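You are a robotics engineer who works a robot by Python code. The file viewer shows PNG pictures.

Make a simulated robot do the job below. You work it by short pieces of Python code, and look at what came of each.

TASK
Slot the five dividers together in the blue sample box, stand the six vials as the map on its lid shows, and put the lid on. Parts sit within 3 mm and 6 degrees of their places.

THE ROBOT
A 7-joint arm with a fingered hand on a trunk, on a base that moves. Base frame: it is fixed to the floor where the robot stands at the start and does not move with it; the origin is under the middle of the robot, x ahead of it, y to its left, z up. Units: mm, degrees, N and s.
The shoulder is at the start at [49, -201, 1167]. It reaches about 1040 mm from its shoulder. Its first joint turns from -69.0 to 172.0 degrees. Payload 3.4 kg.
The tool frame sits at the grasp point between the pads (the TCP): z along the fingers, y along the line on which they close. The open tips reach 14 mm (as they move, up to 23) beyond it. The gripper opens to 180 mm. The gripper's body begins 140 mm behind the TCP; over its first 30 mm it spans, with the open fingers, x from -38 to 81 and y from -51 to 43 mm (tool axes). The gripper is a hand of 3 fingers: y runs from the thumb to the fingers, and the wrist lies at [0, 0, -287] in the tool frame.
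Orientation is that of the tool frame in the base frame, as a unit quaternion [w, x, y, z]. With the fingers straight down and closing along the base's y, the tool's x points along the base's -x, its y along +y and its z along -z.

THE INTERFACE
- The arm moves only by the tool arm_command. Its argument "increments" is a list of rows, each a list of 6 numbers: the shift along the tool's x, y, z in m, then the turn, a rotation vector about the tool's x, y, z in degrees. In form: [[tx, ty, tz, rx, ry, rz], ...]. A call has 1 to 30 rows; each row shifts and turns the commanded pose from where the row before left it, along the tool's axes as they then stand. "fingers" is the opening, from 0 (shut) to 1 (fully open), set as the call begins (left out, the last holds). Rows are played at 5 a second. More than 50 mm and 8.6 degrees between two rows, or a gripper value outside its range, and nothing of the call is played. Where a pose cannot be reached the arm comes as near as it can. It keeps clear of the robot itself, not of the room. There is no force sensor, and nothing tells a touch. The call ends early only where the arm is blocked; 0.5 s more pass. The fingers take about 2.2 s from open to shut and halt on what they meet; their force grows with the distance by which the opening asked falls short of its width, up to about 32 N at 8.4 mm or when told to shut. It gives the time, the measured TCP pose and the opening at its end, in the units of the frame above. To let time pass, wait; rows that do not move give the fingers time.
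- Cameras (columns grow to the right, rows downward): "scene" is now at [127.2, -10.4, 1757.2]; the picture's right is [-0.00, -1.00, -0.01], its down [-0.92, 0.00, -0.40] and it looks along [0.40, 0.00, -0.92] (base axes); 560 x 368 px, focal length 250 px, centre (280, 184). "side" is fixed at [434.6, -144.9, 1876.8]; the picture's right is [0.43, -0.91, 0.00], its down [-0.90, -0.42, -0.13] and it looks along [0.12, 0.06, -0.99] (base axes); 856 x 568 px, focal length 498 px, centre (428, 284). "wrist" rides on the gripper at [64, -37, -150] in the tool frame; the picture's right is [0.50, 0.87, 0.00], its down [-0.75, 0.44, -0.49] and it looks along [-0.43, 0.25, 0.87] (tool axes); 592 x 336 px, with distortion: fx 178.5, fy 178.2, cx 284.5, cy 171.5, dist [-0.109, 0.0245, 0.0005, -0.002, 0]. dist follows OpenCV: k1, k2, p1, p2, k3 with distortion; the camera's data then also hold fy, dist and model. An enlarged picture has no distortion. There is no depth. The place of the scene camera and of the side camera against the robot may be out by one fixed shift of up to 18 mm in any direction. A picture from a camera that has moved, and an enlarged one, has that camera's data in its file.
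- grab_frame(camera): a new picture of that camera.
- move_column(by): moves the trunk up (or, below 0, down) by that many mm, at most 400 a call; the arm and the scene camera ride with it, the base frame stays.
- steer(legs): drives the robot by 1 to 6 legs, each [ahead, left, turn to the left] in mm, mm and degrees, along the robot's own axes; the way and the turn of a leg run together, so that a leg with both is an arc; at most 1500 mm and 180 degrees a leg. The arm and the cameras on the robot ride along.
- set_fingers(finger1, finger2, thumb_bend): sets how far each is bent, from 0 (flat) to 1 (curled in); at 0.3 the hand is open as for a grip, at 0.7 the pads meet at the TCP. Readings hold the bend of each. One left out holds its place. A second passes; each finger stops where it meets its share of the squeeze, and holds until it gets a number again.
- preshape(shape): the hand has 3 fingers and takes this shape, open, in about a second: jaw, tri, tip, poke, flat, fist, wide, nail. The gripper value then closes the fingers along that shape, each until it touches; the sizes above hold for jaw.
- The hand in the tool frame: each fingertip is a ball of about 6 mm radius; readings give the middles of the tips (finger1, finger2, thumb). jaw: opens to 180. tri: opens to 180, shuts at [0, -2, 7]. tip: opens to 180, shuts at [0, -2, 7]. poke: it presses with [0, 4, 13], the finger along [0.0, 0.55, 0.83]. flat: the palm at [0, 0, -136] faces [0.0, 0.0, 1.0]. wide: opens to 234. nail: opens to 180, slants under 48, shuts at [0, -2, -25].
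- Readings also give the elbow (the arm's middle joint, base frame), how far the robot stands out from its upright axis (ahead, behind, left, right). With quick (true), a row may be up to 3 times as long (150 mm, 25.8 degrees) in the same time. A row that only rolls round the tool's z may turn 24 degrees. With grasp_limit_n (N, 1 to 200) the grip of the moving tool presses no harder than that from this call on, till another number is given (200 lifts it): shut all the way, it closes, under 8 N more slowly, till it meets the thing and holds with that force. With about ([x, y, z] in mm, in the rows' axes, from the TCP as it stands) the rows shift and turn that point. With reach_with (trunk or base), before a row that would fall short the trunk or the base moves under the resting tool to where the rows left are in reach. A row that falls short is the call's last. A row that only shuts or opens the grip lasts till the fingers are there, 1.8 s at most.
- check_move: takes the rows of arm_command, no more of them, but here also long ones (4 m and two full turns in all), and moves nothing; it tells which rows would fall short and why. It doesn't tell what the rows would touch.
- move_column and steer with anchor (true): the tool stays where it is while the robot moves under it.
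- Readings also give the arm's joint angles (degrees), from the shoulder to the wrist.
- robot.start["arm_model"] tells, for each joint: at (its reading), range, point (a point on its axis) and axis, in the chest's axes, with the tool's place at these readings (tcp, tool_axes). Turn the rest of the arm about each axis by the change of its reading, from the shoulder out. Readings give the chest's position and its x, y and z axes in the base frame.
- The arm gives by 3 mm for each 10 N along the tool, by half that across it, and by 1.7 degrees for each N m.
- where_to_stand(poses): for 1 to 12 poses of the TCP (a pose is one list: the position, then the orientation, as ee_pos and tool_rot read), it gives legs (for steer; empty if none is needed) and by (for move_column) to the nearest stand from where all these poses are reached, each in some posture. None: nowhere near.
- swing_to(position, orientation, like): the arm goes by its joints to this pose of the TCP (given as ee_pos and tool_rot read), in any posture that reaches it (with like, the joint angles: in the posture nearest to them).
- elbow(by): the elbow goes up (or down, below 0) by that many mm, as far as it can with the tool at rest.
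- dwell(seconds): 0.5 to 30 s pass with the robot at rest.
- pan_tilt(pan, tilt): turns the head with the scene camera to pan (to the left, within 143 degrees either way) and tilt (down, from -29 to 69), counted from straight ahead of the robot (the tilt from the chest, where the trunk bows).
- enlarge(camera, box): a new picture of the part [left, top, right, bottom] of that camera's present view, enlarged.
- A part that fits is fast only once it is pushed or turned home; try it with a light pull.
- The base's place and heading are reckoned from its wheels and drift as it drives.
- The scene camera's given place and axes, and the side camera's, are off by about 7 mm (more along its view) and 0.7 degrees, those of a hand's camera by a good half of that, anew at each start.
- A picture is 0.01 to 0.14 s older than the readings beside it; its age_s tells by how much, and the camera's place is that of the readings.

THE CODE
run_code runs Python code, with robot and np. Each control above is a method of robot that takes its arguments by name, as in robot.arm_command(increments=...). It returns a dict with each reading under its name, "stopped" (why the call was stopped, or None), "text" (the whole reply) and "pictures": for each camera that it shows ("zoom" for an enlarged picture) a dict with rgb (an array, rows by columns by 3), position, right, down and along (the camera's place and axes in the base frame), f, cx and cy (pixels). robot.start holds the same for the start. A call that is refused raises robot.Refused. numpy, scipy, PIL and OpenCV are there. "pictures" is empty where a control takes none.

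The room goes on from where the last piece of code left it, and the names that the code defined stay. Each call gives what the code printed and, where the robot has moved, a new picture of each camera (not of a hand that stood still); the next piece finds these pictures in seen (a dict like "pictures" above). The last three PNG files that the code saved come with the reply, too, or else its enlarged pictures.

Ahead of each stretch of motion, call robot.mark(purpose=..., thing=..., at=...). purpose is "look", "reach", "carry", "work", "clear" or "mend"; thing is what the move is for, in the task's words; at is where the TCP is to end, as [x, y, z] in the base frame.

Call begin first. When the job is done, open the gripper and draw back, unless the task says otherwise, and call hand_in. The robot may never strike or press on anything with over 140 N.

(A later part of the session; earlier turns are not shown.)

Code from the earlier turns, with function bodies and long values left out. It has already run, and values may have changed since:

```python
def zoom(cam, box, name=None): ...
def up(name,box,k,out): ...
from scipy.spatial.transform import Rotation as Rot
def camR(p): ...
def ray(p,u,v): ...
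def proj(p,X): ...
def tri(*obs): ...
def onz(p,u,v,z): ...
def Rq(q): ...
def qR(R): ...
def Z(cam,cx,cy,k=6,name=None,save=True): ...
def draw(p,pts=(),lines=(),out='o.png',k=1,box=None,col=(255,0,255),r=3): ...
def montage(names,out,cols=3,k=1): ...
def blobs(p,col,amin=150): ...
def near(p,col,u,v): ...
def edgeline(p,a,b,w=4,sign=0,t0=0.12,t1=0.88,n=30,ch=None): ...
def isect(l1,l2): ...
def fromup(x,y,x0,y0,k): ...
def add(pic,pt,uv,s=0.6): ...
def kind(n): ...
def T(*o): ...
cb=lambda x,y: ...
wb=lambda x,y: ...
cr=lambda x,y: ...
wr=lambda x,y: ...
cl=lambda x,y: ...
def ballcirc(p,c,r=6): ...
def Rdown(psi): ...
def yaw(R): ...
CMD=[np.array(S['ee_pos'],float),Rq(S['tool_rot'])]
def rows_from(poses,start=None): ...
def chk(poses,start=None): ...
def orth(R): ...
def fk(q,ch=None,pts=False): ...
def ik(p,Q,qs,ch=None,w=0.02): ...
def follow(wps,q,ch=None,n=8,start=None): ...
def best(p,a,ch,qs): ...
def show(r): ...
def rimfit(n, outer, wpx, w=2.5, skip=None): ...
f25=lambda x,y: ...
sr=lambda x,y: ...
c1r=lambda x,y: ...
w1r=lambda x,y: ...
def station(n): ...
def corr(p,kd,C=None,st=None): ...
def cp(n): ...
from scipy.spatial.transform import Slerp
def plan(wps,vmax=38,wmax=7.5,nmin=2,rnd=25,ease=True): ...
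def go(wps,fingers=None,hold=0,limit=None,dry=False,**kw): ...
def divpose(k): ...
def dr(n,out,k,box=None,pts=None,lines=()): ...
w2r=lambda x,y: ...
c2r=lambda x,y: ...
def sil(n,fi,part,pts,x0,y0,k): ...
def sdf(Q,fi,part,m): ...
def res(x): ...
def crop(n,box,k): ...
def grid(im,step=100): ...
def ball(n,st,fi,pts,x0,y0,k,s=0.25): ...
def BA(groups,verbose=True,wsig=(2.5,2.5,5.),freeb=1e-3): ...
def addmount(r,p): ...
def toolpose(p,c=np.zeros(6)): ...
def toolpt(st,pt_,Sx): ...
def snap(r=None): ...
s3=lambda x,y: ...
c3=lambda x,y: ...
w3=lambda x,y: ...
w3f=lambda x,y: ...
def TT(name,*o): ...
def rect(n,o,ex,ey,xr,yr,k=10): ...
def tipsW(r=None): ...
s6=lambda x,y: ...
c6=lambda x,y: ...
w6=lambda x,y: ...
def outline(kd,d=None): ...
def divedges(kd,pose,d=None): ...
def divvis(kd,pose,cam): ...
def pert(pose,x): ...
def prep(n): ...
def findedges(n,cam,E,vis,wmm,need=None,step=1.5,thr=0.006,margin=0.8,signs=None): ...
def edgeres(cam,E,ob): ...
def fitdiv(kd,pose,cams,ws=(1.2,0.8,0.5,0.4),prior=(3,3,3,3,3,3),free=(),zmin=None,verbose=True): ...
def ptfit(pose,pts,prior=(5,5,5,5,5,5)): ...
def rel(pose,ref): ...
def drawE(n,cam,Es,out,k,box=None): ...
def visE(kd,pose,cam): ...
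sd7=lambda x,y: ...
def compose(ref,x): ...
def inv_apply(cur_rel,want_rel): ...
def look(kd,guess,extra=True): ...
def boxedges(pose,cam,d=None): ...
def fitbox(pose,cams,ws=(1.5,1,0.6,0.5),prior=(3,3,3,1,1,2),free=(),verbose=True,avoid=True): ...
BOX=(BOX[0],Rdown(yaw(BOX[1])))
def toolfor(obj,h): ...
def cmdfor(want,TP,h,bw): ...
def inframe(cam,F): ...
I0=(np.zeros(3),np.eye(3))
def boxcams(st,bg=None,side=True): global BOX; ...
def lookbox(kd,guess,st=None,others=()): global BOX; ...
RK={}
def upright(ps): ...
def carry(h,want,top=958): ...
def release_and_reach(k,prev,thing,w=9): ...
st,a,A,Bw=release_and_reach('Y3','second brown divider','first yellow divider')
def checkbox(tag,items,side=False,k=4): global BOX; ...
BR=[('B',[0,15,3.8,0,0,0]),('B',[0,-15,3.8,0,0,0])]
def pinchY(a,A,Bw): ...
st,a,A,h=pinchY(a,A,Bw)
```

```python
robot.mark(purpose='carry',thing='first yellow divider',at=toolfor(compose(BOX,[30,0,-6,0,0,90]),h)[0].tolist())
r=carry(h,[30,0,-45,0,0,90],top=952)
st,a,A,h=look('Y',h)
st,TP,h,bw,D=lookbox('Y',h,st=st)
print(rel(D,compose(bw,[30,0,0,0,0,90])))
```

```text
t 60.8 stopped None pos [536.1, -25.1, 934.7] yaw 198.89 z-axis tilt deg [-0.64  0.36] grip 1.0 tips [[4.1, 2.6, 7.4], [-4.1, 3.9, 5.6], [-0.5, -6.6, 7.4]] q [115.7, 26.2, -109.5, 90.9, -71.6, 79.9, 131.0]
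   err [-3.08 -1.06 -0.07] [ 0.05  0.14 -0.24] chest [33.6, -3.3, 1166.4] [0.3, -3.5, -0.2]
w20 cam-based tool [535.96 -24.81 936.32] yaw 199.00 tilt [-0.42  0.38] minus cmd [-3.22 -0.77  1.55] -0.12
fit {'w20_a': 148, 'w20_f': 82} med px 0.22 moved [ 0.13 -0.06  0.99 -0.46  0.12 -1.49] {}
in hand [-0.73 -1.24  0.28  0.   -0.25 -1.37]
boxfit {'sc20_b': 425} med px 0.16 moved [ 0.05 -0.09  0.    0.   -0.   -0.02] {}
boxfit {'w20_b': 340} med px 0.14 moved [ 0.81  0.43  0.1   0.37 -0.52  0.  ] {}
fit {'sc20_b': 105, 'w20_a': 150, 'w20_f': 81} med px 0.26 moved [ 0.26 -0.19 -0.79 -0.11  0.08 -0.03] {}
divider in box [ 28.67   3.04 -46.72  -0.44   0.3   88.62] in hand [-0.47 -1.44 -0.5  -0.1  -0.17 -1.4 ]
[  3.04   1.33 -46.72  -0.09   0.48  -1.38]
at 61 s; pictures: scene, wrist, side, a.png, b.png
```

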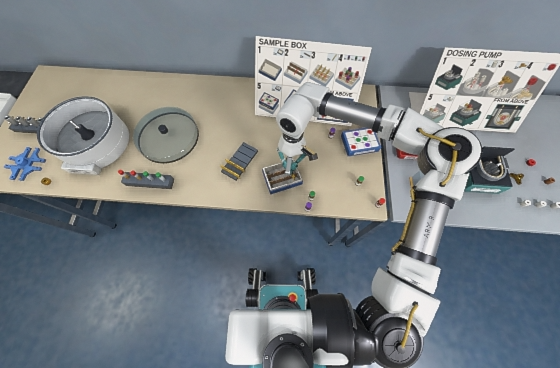

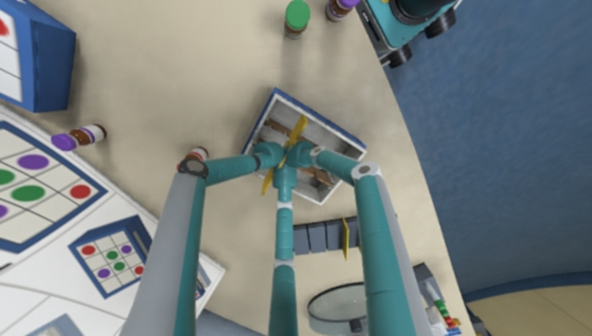

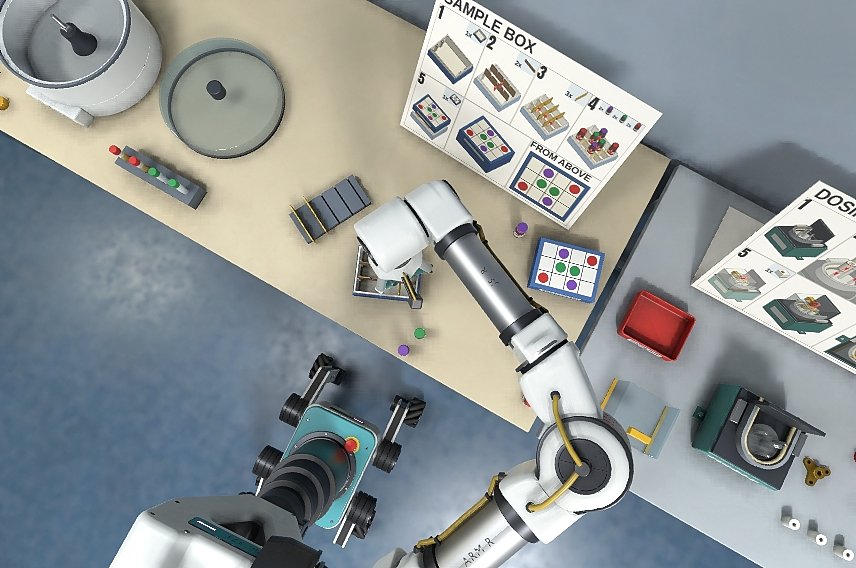

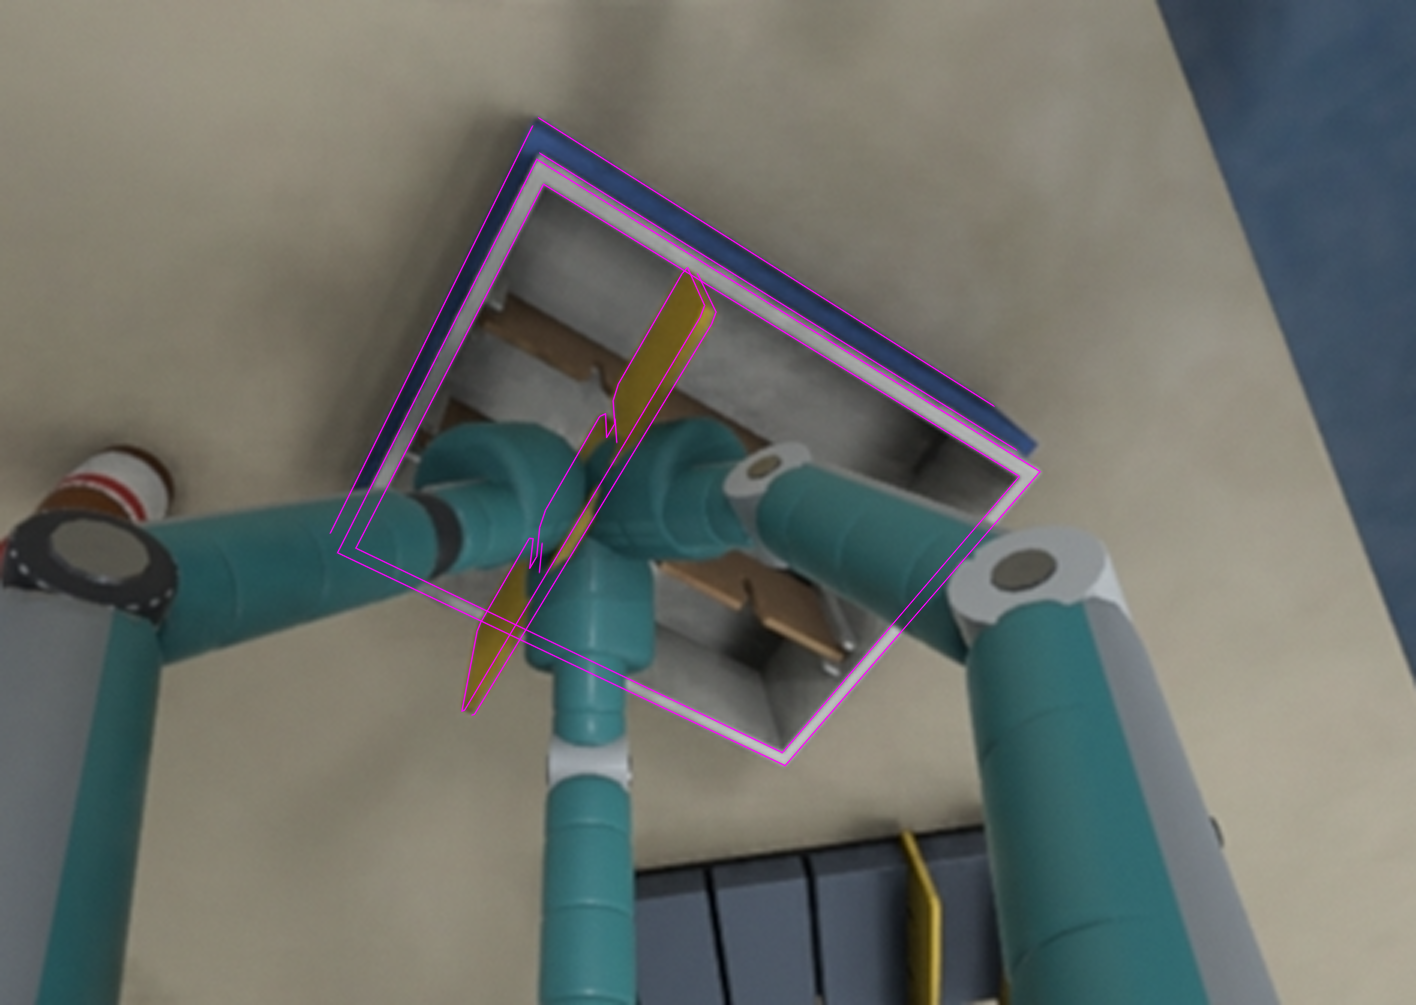

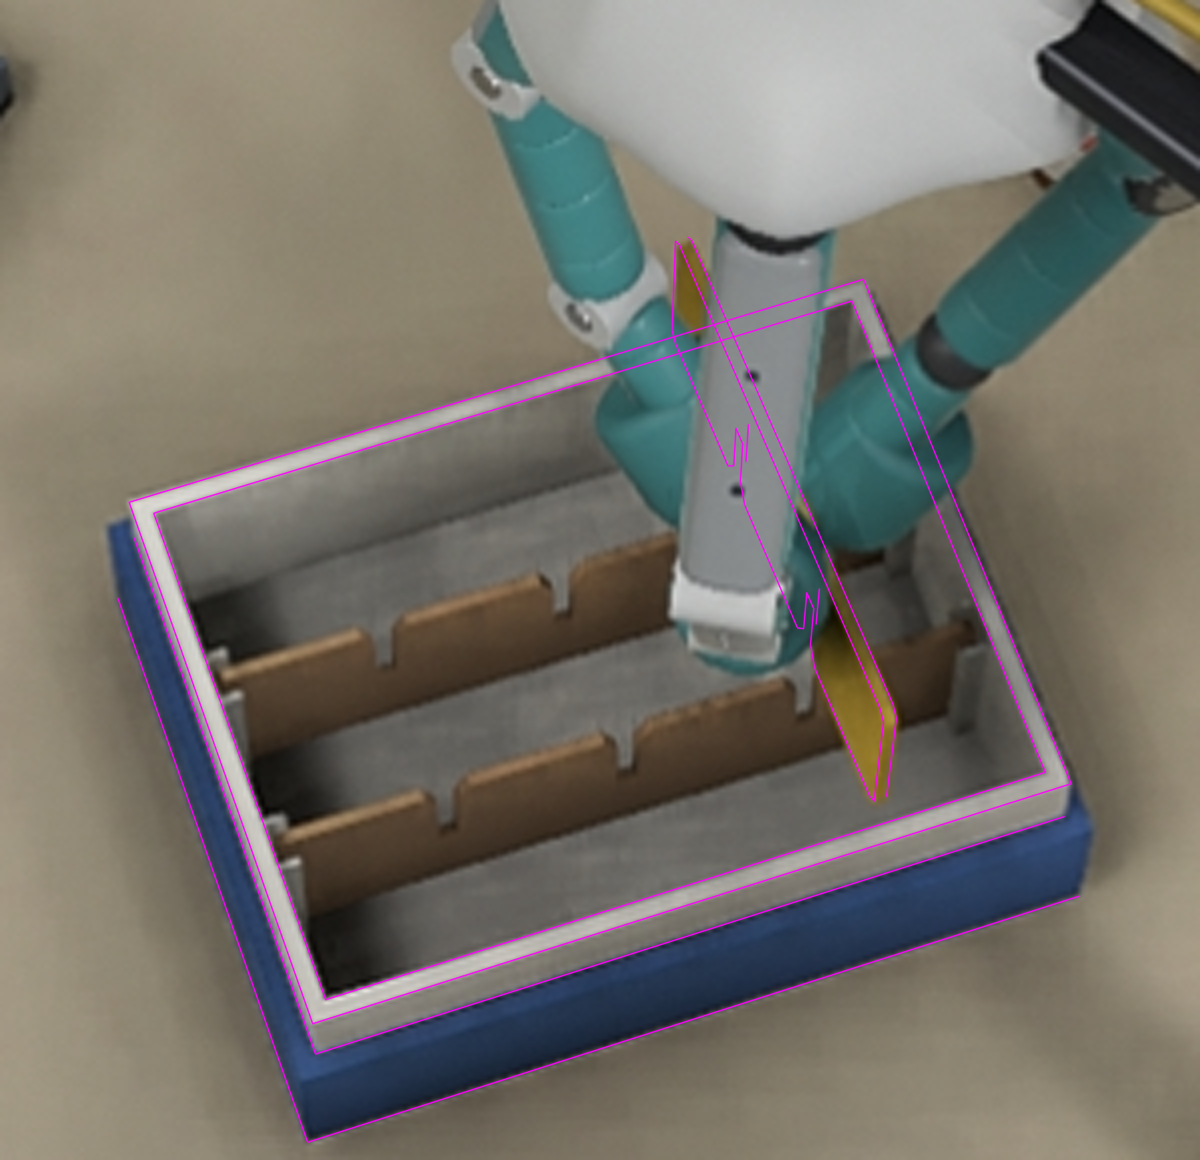

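```python
w1=cmdfor([30,0,-35.5,0,0,90],TP,h,bw)
r=go([w1],vmax=5,hold=2)
st,TP,h,bw,D=lookbox('Y',h);print(rel(D,compose(bw,[30,0,0,0,0,90])))
```

```text
t 62.1 stopped None pos [542.2, -24.7, 923.9] yaw 197.61 z-axis tilt deg [-0.31  0.53] grip 1.1 tips [[4.1, 2.6, 7.4], [-4.1, 3.9, 5.6], [-0.5, -6.6, 7.4]] q [114.7, 26.2, -110.1, 90.5, -72.5, 78.7, 132.0]
   err [-0.36 -0.54  0.35] [ 0.14  0.28 -0.13] chest [33.7, -3.2, 1166.4] [0.3, -3.5, -0.2]
w21 cam-based tool [540.83 -25.08 923.33] yaw 197.69 tilt [-0.19  0.31] minus cmd [-1.73 -0.91 -0.22] -0.05
boxfit {'sc21_b': 428} med px 0.16 moved [-0.05 -0.07  0.    0.   -0.    0.  ] {}
boxfit {'w21_b': 346} med px 0.14 moved [ 0.71  0.47  0.91  0.29 -0.01  0.01] {}
fit {'sc21_b': 100, 'w21_a': 135, 'w21_f': 80} med px 0.23 moved [-0.24 -0.2   0.57 -0.64  0.01 -1.65] {}
divider in box [ 31.27  -1.52 -33.69  -1.    -0.69  88.27] in hand [-0.73 -1.63  0.07 -0.74 -0.16 -3.05]
[ -1.52  -1.27 -33.69  -1.08   0.2   -1.73]
at 62 s; pictures: scene, wrist, side, a.png, b.png
```

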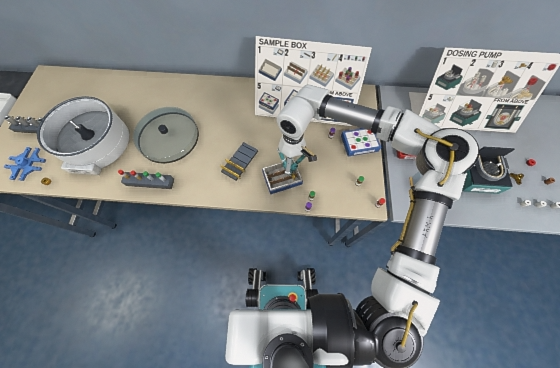

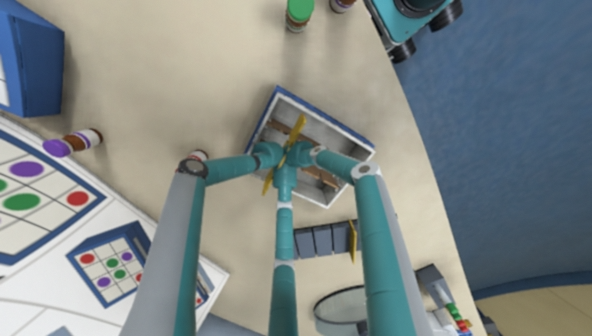

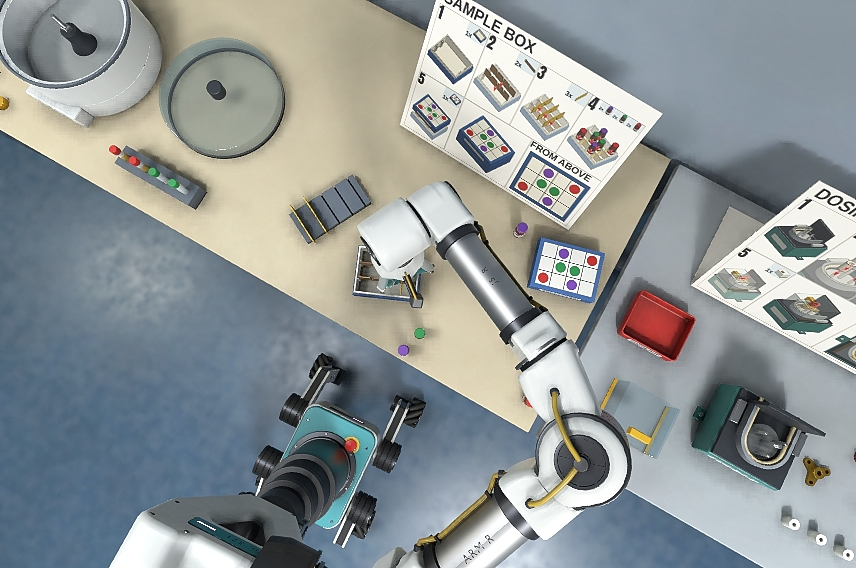

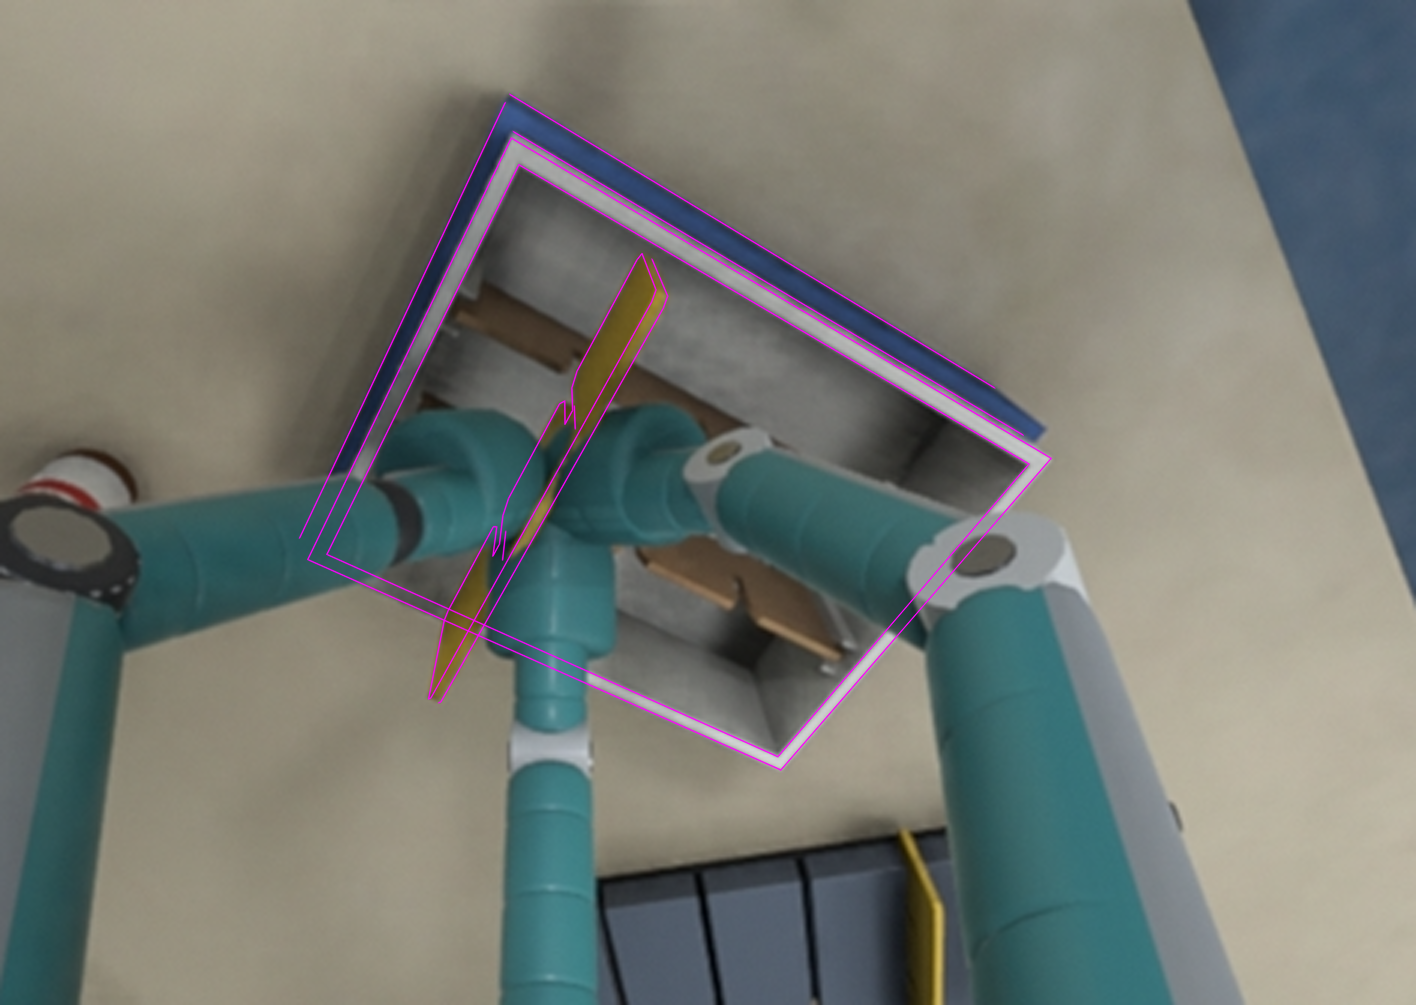

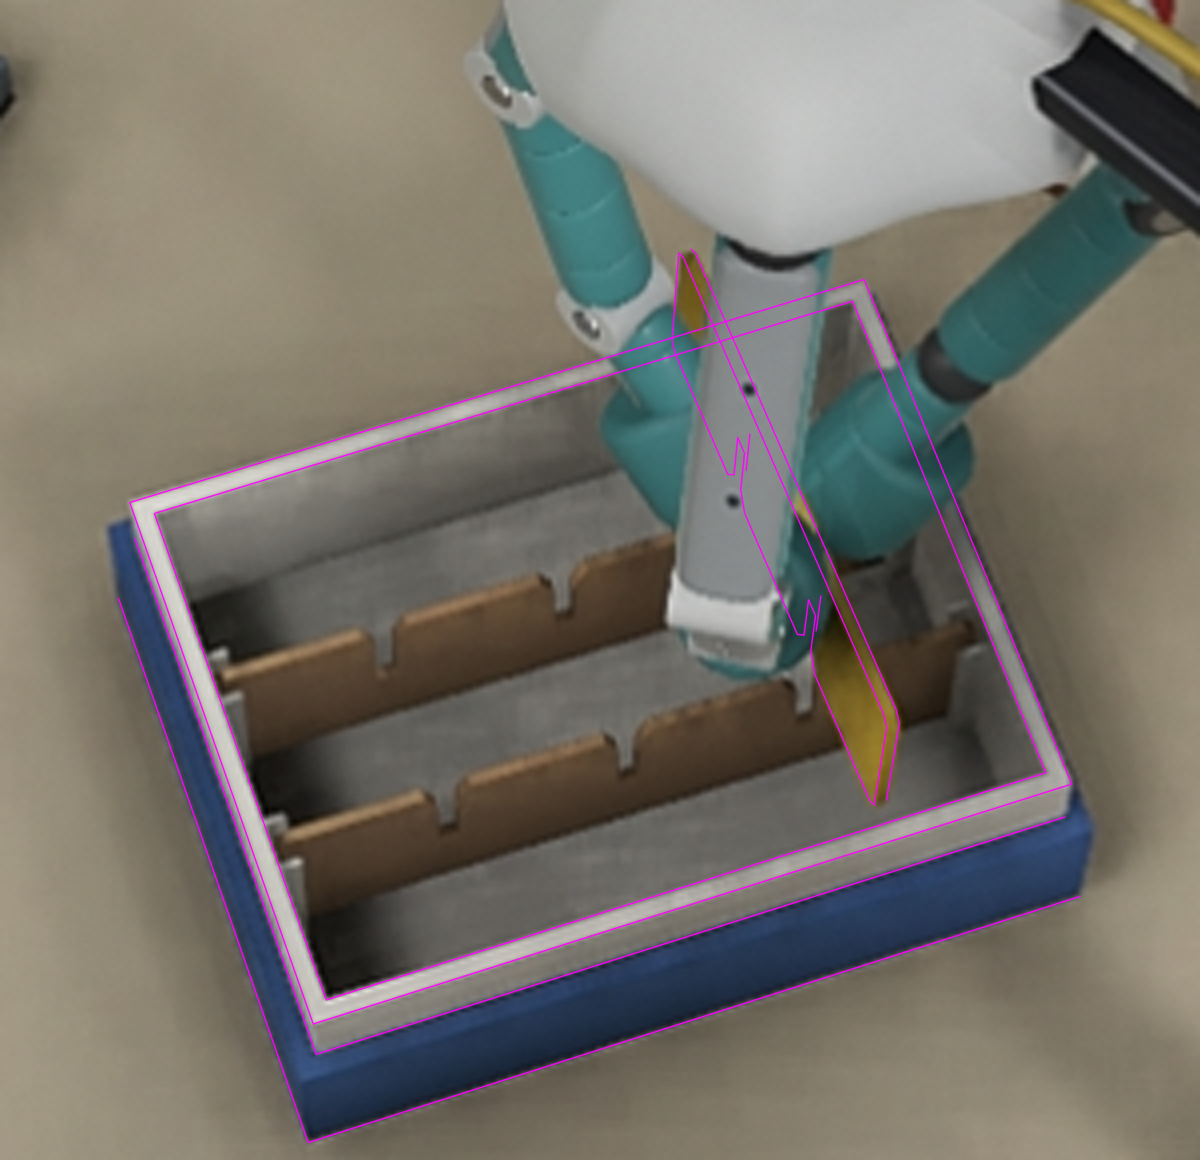

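```python
w1=cmdfor([30,0,-32.5,0,0,90.5],TP,h,bw);w2=cmdfor([30,0,-6.5,0,0,90.5],TP,h,bw)
r=go([w1,(w1[0]-[0,0,1],w1[1]),w2],vmax=5.5,rnd=1,hold=1)
st,TP,h,bw,D=lookbox('Y',h);print(rel(D,compose(bw,[30,0,0,0,0,90])))
```

```text
t 64.0 stopped None pos [540.8, -22.6, 896.7] yaw 195.52 z-axis tilt deg [ 0.5  -0.28] grip 1.1 tips [[4.1, 2.6, 7.4], [-4.1, 3.9, 5.6], [-0.5, -6.6, 7.4]] q [113.1, 25.4, -111.4, 91.3, -75.0, 76.5, 135.7]
   err [-0.09  0.76  0.38] [ 0.29 -0.    0.01] chest [33.6, -3.2, 1166.4] [0.3, -3.5, -0.2]
w22 cam-based tool [538.9  -23.52 897.05] yaw 195.66 tilt [ 0.5  -0.42] minus cmd [-1.99 -0.16  0.74] 0.16
boxfit {'sc22_b': 419} med px 0.16 moved [ 0.08 -0.09  0.    0.   -0.   -0.1 ] {}
boxfit {'w22_b': 390} med px 0.10 moved [ 0.46  0.98  0.47  0.18 -0.04  0.04] {}
fit {'sc22_b': 50, 'w22_a': 132, 'w22_f': 71} med px 0.17 moved [-0.14  0.01  0.35 -0.15  0.6  -0.36] {}
divider in box [29.35 -0.52 -6.68 -0.44 -0.01 90.  ] in hand [-0.86 -1.61  0.42 -0.87  0.45 -3.41]
[-0.52  0.65 -6.68 -0.28  0.27 -0.  ]
at 64 s; pictures: scene, wrist, side, a.png, b.png
```

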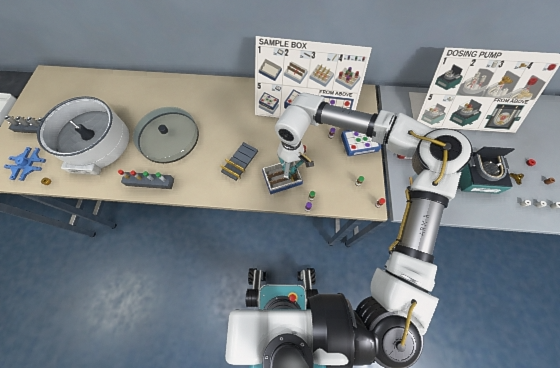

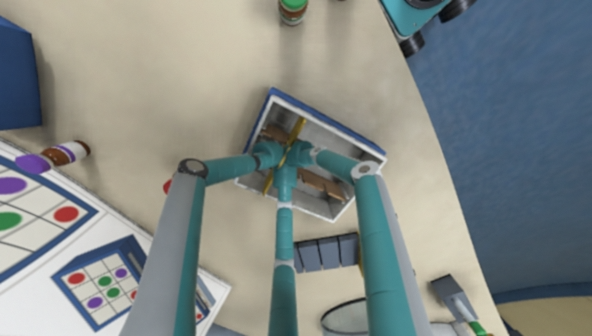

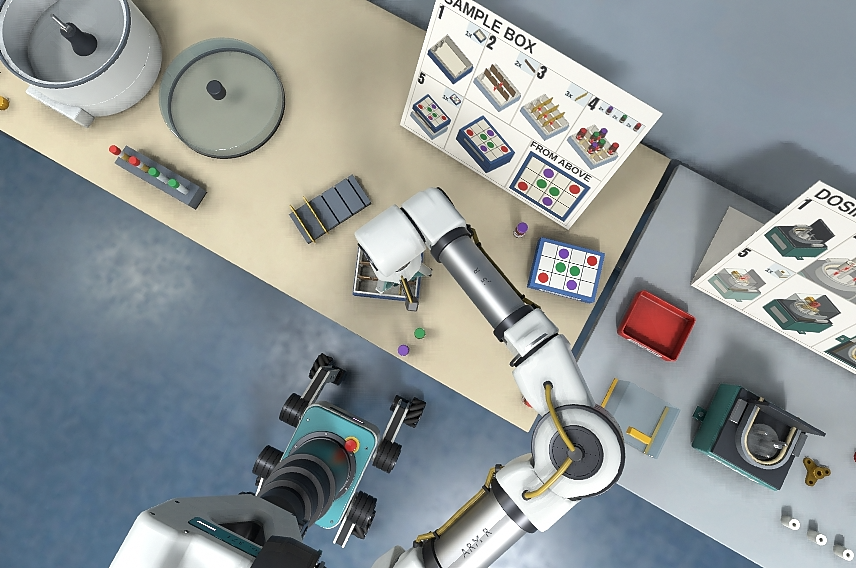

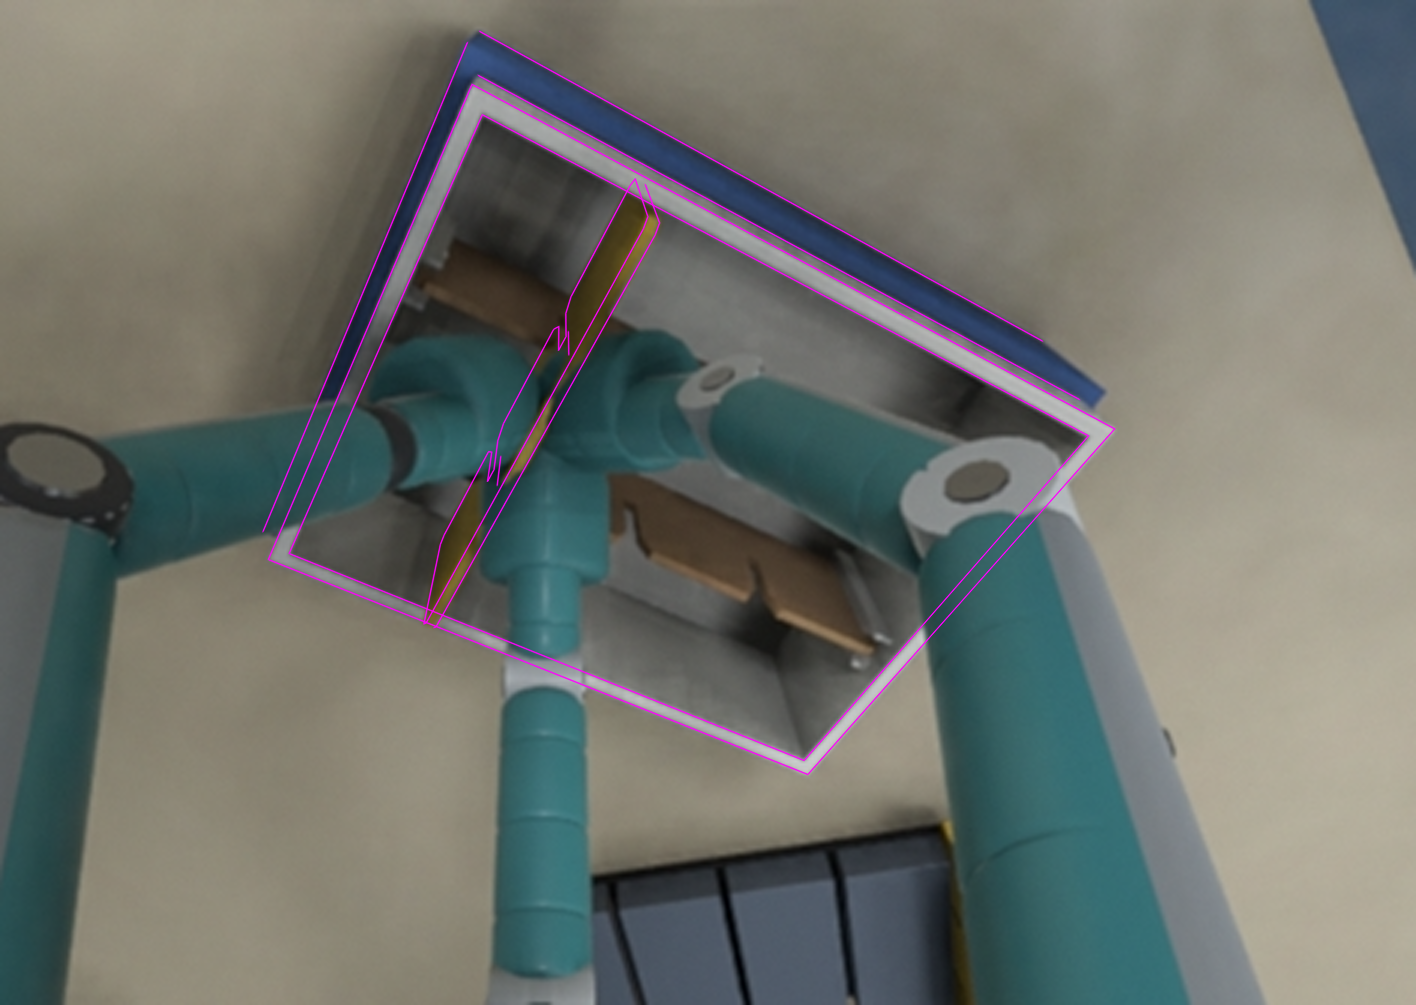

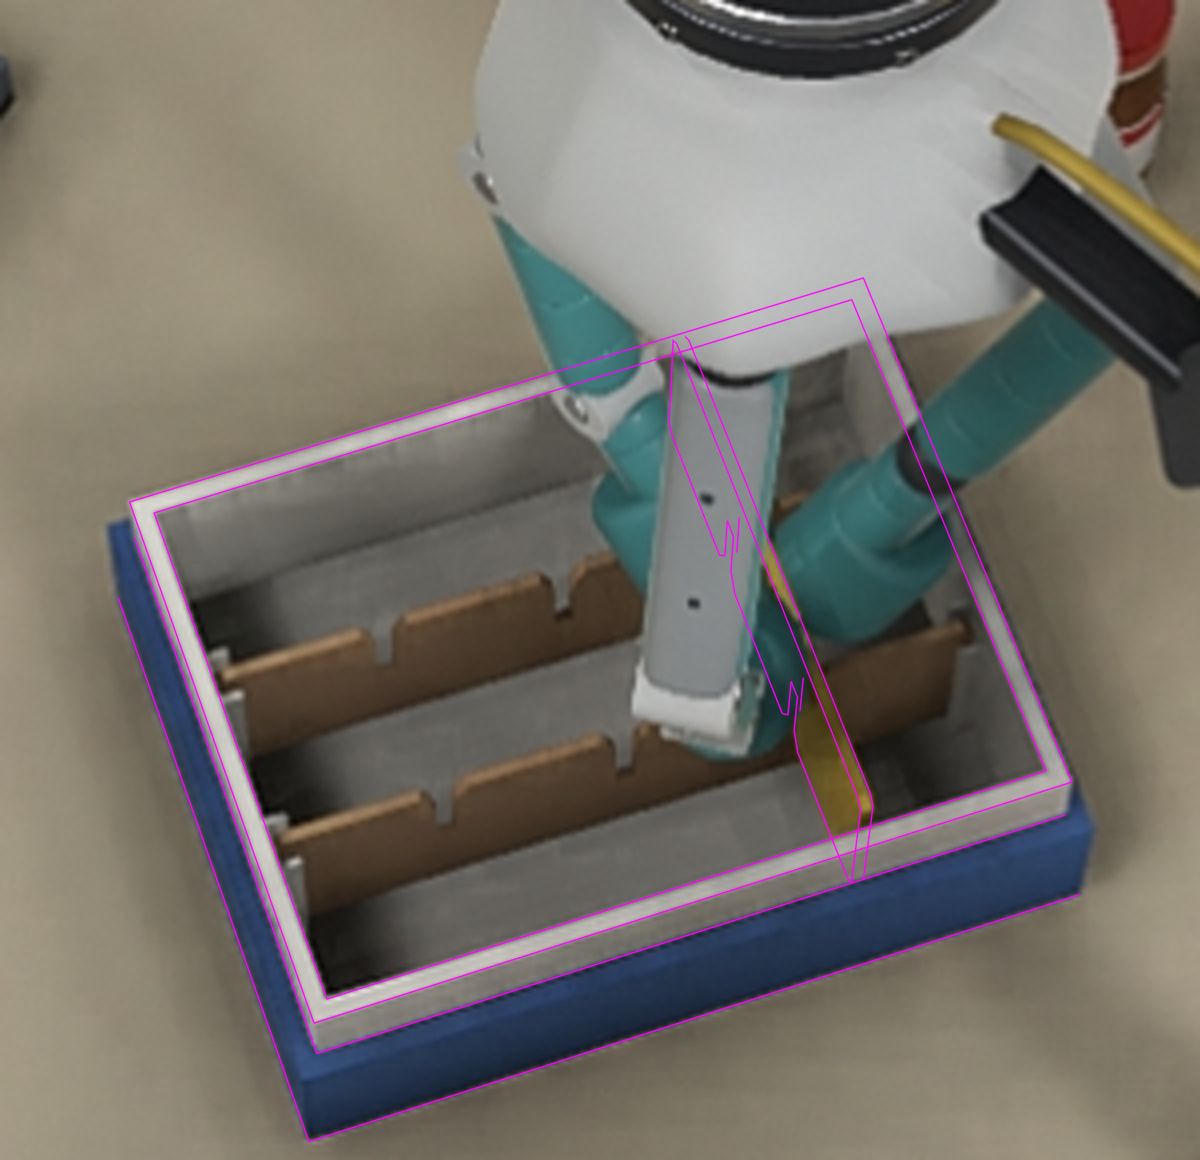

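```python
robot.mark(purpose='clear',thing='first yellow divider',at=CMD[0].tolist())
r=robot.arm_command(increments=[[0]*6]*2,fingers=12/180);show(r)
def lookin(kd,x):
    global BOX
    st,a,A=snap();n=st[1:];Z('wrist',283,160,6,st+'_f',False);Z('wrist',285,160,2.4,st+'_a',False)
    cams,bs,bw=boxcams(st);BOX=bs
    Db=fitdiv(kd,compose(I0,x),{k:v for k,v in cams.items() if k!=st+'_b'},ws=(1,.7,.5,.4),prior=(.3,.3,1,1,1,1));print('in box',rel(Db,compose(I0,[x[0],x[1],0,0,0,x[5]])))
    c=cams[st+'_b'];E,vis=boxedges(I0,c['position']);drawE(st+'_b',c,[E[vis],visE(kd,Db,c)],'a.png',3,(60,0,532,336))
    c=cams['sc'+n+'_b'];E,vis=boxedges(I0,c['position']);drawE('sc'+n+'_b',c,[E[vis],visE(kd,Db,c)],'b.png',4,(130,20,430,310))
    return st,(a,A),bw,Db
st,TP,bw,Db=lookin('Y',[29.6,0,3.8,0,0,90])
```

```text
t 65.4 stopped None pos [540.7, -22.5, 896.5] yaw 195.52 z-axis tilt deg [ 0.5  -0.28] grip 12.0 tips [[9.1, 6.0, 6.2], [-8.0, 6.2, 5.7], [0.2, -12.7, 6.1]] q [113.1, 25.4, -111.4, 91.4, -75.0, 76.5, 135.7]
   err [-0.19  0.86  0.18] [ 0.29 -0.    0.01] chest [33.7, -3.1, 1166.4] [0.3, -3.5, -0.2]
w23 cam-based tool [538.86 -23.36 896.8 ] yaw 195.66 tilt [ 0.52 -0.4 ] minus cmd [-2.03  0.    0.48] 0.15
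boxfit {'sc23_b': 418} med px 0.15 moved [-0.01  0.01  0.    0.   -0.    0.03] {}
boxfit {'w23_b': 387} med px 0.09 moved [ 0.45  1.05  0.51  0.2  -0.02  0.01] {}
fit {'sc23_b': 54, 'w23_a': 143, 'w23_f': 112} med px 0.26 moved [ 0.14 -0.05 -0.48  0.21  0.01 -1.39] {}
in box [ 0.14 -0.05  3.32  0.21  0.01 -1.39]
at 65 s; pictures: scene, wrist, side, a.png, b.png
```

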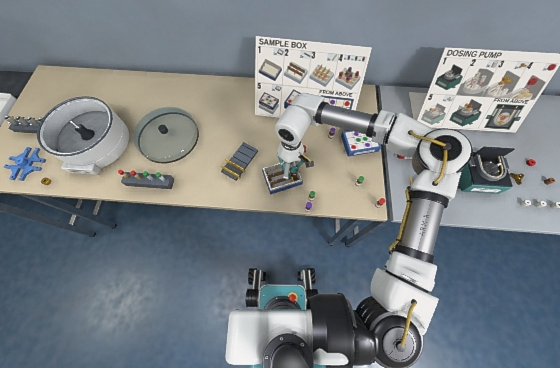

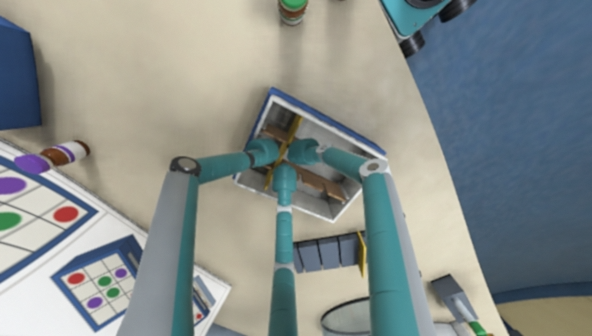

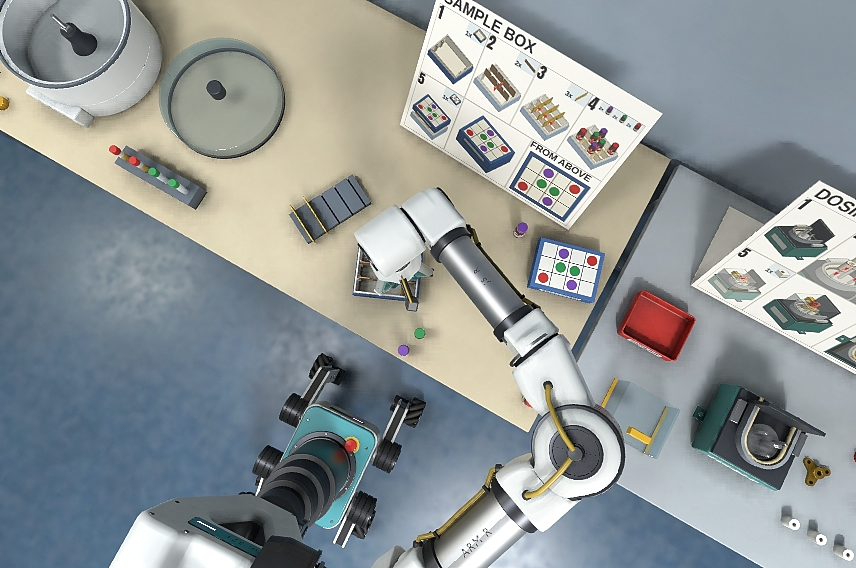

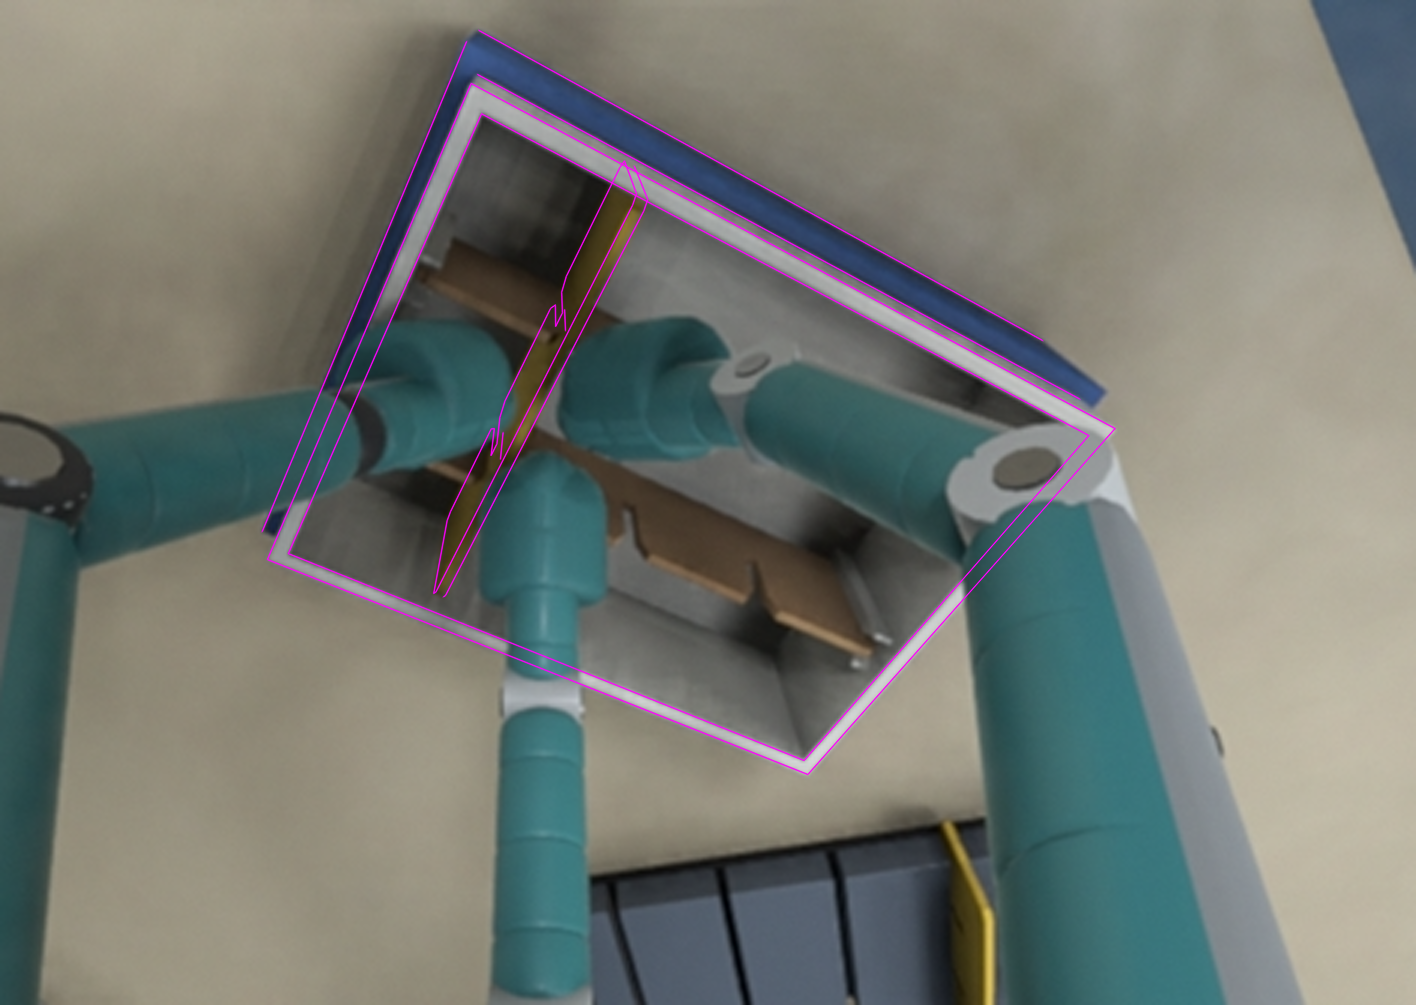

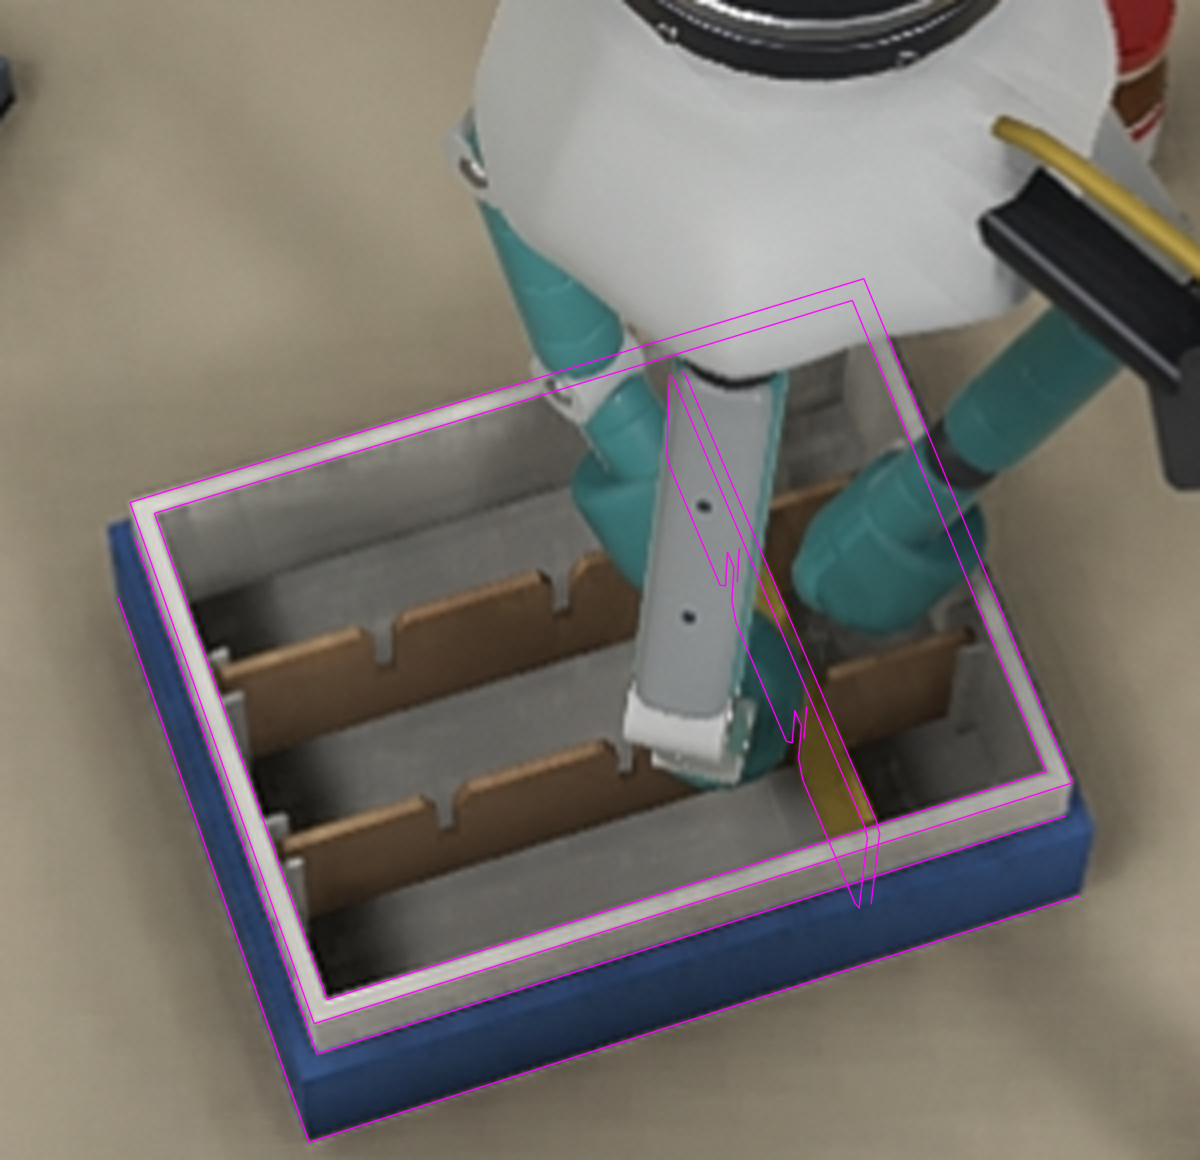

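```python
def reachY(k,thing):
    U=upright(RK[k]);g,R=toolfor(U,[0,-2.2,1.2,0,0,0]);g=g-[-1.2,0,0.7]
    p0,R0=CMD[0].copy(),CMD[1].copy();sl=Slerp([0,1],Rot.from_matrix([R0,R]));top=932
    robot.mark(purpose='reach',thing=thing,at=g.tolist())
    mid=(p0+g)/2;mid[2]=top
    r=go([(np.r_[p0[:2],top-6],R0),(mid,sl(.55).as_matrix()),(np.r_[g[:2],top-6],R),(g+[0,0,22],R)],vmax=32,rnd=12,hold=1)
    st,a,A=snap();Z('wrist',285,160,2.4,st+'_a',False)
    Bw=fitdiv('Y',RK[k],{st+'_a':cp(st+'_a')},ws=(2.5,1.5,1,.6,.4),prior=(2,2,1,.3,.3,.5));print('rel tool',rel(Bw,(a,A)),'upright',rel(upright(Bw),(a,A)))
    drawE(st+'_a',cp(st+'_a'),[visE('Y',Bw,cp(st+'_a'))],'a.png',3,(100,0,500,336))
    return st,a,A,Bw
st,a,A,Bw=reachY('Y2','second yellow divider')
YL=[('Y',[30,0,3.8,0,0,90])]
cams=checkbox(st[1:],BR+YL)
```

```text
t 68.2 stopped None pos [573.1, 191.2, 909.2] yaw 238.57 z-axis tilt deg [-0.04 -0.16] grip 13.0 tips [[11.1, 5.4, 7.5], [-10.6, 6.2, 7.6], [-0.4, -12.8, 7.0]] q [106.5, -5.8, -104.9, 56.7, -72.1, 83.0, 91.3]
   err [-2.3  -0.03  0.1 ] [-0.16  0.04 -0.17] chest [34.5, -1.3, 1169.2] [0.3, -3.5, -0.2]
w24 cam-based tool [573.95 189.57 910.29] yaw 238.61 tilt [ 0.07 -0.  ] minus cmd [-1.45 -1.66  1.19] -0.13
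fit {'w24_a': 182} med px 0.19 moved [ 1.01 -1.43 -0.18 -1.12 -0.1   0.11] {}
rel tool [-0.65 -2.91 23.57 -1.08  0.19 -0.02] upright [-0.58 -2.43 23.69 -0.06  0.03 -0.02]
boxfit {'sc24_b': 473} med px 0.12 moved [-0.18  0.52  0.    0.   -0.    0.14] {}
box [530.31   3.51 890.46] 288.9421994717763
at 68 s; pictures: scene, wrist, side, a.png, b.png
```

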